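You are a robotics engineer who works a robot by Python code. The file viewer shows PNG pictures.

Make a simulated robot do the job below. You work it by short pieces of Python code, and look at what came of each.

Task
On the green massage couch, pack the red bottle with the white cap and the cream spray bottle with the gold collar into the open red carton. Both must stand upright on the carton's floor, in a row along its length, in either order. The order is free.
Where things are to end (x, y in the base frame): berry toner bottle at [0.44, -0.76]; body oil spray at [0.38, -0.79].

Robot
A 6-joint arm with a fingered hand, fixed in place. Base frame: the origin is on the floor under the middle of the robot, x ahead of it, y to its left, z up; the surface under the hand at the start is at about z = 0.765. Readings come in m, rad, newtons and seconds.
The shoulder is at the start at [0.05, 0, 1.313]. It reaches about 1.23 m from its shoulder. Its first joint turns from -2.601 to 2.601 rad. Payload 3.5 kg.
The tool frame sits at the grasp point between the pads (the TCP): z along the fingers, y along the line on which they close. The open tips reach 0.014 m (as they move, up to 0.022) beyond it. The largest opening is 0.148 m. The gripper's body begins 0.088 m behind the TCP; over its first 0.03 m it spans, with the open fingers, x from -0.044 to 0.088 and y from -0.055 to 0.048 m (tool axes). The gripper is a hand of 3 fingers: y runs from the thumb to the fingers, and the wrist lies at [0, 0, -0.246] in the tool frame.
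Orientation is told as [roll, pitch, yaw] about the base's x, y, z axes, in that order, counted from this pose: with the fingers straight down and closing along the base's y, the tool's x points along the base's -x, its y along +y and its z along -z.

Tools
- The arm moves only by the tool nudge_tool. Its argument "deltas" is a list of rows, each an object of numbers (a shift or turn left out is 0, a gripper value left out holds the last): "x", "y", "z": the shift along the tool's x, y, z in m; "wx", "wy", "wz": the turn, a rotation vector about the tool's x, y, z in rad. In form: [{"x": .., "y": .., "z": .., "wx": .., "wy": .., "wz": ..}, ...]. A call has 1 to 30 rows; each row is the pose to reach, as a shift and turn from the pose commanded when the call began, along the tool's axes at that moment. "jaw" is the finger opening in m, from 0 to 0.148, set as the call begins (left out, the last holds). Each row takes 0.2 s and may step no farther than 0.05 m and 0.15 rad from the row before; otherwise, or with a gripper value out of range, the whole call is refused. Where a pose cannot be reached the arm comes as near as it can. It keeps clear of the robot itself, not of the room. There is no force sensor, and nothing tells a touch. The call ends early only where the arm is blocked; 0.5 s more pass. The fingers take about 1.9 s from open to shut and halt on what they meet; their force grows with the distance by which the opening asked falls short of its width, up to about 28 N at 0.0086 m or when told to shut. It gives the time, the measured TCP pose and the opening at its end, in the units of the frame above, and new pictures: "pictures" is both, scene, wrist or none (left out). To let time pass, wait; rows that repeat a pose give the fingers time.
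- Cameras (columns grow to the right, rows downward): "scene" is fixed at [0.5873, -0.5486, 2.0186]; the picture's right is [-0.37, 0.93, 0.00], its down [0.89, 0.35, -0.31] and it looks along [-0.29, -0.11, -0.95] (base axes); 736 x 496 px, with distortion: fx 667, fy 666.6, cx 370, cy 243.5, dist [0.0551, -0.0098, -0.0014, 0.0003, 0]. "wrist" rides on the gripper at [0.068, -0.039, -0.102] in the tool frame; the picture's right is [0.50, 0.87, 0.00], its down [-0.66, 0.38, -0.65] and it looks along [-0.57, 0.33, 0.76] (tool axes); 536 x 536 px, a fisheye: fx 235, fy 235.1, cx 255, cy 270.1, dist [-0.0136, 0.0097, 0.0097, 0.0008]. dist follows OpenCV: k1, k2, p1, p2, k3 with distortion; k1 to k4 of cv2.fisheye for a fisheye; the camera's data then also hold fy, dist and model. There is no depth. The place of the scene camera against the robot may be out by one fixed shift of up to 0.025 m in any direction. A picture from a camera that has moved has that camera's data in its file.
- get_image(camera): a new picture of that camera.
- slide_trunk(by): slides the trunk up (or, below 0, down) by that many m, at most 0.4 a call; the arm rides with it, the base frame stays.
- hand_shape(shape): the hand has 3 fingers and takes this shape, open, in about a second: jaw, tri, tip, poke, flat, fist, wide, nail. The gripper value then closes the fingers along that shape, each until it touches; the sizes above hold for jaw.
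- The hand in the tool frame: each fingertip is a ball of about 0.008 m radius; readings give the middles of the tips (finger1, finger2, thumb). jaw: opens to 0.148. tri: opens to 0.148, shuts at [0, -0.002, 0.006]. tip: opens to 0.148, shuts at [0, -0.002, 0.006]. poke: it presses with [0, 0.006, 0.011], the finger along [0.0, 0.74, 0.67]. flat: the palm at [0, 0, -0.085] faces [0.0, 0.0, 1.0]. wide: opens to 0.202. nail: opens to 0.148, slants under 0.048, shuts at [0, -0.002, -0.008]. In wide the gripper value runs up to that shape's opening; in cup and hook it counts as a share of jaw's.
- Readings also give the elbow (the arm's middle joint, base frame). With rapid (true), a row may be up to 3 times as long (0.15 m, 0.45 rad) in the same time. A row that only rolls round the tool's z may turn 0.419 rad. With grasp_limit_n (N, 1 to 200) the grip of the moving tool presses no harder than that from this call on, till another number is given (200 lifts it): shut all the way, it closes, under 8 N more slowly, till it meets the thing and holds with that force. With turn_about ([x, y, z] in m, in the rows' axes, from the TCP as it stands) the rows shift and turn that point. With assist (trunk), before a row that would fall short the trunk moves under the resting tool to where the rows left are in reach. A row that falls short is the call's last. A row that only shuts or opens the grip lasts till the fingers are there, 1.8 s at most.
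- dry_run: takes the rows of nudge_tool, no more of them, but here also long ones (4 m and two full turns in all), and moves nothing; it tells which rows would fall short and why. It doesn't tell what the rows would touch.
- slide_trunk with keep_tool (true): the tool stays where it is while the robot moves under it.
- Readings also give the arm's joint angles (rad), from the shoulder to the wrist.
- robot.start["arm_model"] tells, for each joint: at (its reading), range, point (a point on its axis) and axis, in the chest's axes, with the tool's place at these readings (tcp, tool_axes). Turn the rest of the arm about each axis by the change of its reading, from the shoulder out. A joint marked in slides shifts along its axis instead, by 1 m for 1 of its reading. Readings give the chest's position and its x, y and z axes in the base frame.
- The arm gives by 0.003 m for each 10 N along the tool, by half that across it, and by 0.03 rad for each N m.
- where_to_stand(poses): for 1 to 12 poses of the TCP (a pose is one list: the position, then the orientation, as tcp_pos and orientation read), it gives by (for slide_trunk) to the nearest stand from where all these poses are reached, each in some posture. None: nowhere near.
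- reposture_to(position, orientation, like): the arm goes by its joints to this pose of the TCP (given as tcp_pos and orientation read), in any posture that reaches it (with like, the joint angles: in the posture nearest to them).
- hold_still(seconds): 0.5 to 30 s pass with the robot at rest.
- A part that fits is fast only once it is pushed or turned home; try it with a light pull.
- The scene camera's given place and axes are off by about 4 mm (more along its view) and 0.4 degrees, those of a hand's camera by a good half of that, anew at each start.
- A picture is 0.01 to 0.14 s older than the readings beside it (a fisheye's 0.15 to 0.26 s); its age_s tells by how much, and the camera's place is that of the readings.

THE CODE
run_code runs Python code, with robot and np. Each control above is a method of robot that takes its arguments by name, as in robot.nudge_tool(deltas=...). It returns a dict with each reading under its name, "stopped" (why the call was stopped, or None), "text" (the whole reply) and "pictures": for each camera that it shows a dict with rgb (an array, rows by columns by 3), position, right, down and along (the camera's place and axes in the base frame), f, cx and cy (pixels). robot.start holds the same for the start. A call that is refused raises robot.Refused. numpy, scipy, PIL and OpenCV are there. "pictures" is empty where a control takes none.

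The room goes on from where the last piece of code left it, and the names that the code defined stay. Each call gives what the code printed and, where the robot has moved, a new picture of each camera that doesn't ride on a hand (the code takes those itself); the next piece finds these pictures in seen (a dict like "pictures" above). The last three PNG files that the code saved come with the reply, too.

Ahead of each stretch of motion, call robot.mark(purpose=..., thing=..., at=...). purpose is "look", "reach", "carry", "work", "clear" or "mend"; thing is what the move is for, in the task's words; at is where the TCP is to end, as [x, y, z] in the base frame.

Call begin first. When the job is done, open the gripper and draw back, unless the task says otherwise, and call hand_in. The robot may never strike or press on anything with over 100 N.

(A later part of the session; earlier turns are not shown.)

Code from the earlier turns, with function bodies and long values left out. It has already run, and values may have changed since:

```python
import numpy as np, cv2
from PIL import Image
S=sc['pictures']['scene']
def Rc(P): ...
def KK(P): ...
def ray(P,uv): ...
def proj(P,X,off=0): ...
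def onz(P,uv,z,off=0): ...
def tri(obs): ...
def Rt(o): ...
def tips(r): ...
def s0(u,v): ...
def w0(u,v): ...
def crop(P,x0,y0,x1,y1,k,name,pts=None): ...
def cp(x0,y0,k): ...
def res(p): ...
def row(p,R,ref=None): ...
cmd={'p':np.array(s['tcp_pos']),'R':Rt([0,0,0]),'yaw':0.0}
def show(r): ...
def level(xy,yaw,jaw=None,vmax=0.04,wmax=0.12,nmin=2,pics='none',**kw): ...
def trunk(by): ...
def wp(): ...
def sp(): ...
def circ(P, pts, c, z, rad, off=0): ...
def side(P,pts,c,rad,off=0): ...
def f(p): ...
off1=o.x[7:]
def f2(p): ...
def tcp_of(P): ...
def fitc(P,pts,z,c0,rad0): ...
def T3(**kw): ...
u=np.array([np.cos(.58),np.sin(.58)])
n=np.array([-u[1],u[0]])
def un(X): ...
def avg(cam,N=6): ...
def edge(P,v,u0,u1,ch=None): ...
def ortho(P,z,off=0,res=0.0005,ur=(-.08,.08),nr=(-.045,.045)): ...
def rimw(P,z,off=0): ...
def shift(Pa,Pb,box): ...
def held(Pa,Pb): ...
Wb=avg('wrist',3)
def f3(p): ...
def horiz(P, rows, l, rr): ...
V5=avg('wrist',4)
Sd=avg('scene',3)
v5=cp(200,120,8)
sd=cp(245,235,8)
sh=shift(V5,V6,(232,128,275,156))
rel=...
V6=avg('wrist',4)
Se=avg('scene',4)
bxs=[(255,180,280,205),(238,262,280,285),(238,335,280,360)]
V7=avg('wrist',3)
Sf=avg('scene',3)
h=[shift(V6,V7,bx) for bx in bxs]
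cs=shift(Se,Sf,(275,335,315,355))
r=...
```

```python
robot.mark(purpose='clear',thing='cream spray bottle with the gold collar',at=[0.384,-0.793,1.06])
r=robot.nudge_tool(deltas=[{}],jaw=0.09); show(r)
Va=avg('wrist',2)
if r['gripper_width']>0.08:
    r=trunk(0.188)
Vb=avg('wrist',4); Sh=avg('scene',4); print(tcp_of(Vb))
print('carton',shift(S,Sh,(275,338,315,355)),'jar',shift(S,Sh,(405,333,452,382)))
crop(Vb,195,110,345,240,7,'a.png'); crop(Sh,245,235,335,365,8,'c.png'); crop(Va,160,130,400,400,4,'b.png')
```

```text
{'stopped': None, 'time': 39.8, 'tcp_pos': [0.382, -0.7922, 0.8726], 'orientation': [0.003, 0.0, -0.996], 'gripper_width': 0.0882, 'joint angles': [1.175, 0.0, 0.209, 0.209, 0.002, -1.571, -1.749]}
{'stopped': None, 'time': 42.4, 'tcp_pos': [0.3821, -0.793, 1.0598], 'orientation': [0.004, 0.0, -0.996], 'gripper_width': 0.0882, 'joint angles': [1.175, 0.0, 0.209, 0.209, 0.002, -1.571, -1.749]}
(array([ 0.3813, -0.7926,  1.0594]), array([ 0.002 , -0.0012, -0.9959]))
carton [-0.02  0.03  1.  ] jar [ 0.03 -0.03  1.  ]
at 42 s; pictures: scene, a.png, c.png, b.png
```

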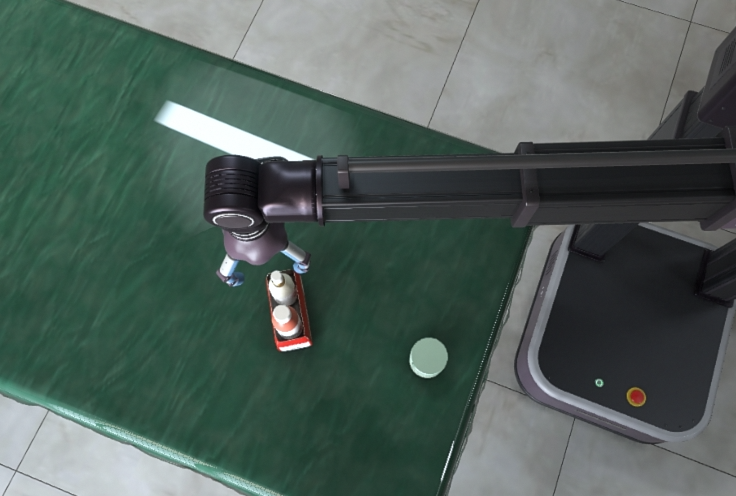

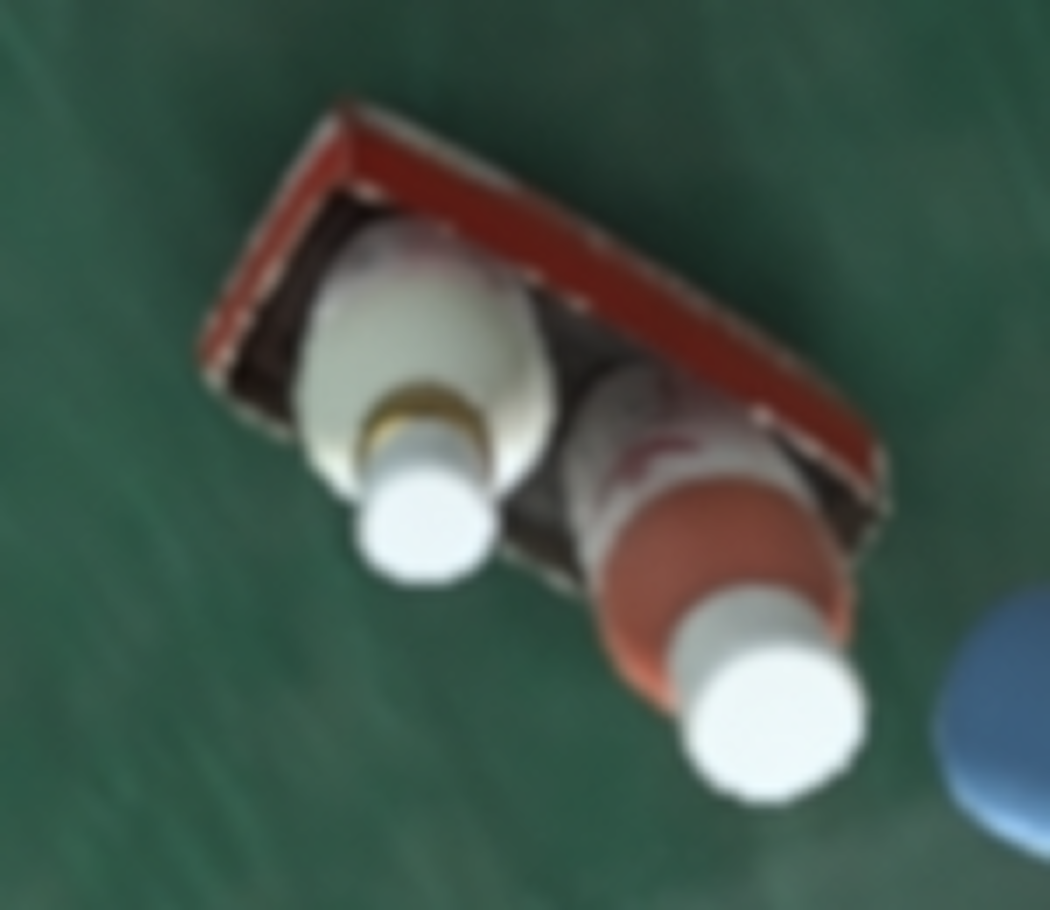

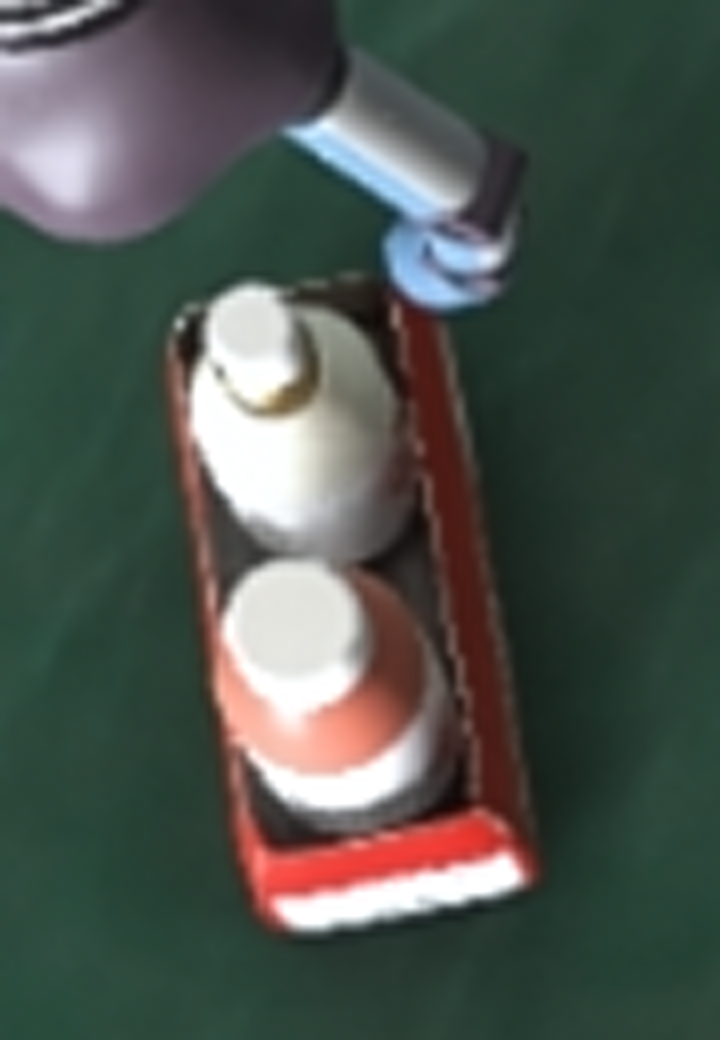

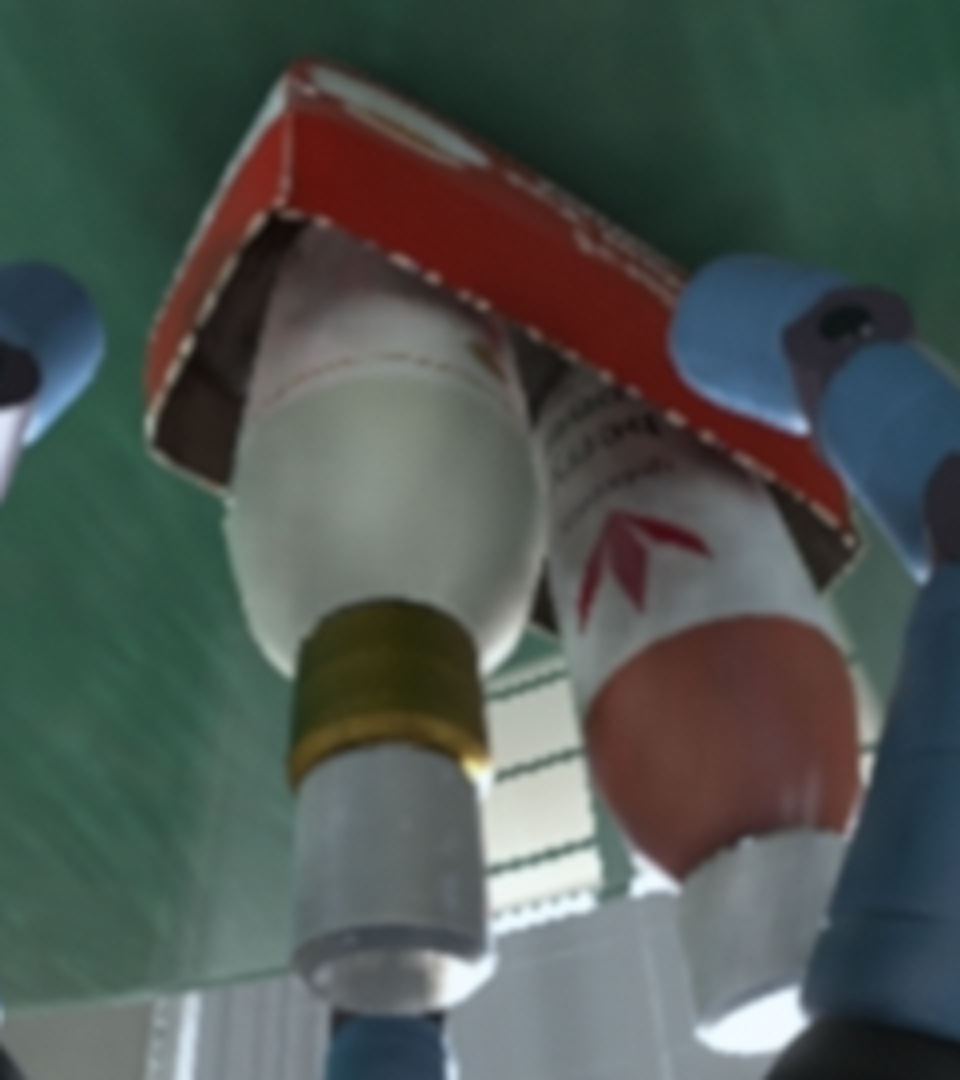

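```python
vb=cp(195,110,7); va=cp(160,130,4)
print('spray top',tri([(Vb['position'],ray(Vb,vb(427,525))),(Va['position'],ray(Va,va(394,972)))]))
print('red top',tri([(Vb['position'],ray(Vb,vb(773,722))),(Wb['position'],ray(Wb,w0(513,451)))]))
print(onz(Vb,vb(427,525),.938),onz(Vb,vb(773,722),.933))
print('scene',onz(Sh,sd(248,322),.938,off1),onz(Sh,sd(295,620),.933,off1))
```

```text
spray top (array([ 0.3851, -0.7926,  0.9367]), [np.float64(0.0007595354170348052), np.float64(0.0007595354170347909)])
red top (array([ 0.4377, -0.7598,  0.936 ]), [np.float64(0.0005562680648262078), np.float64(0.0005562680648261229)])
[ 0.3844 -0.793   0.938 ] [ 0.4387 -0.76    0.933 ]
scene [ 0.3794 -0.7863  0.938 ] [ 0.4329 -0.7527  0.933 ]
at 42 s; pictures: none, as the robot has not moved
```

Request:
hand_in()

```text
Handed in.
```

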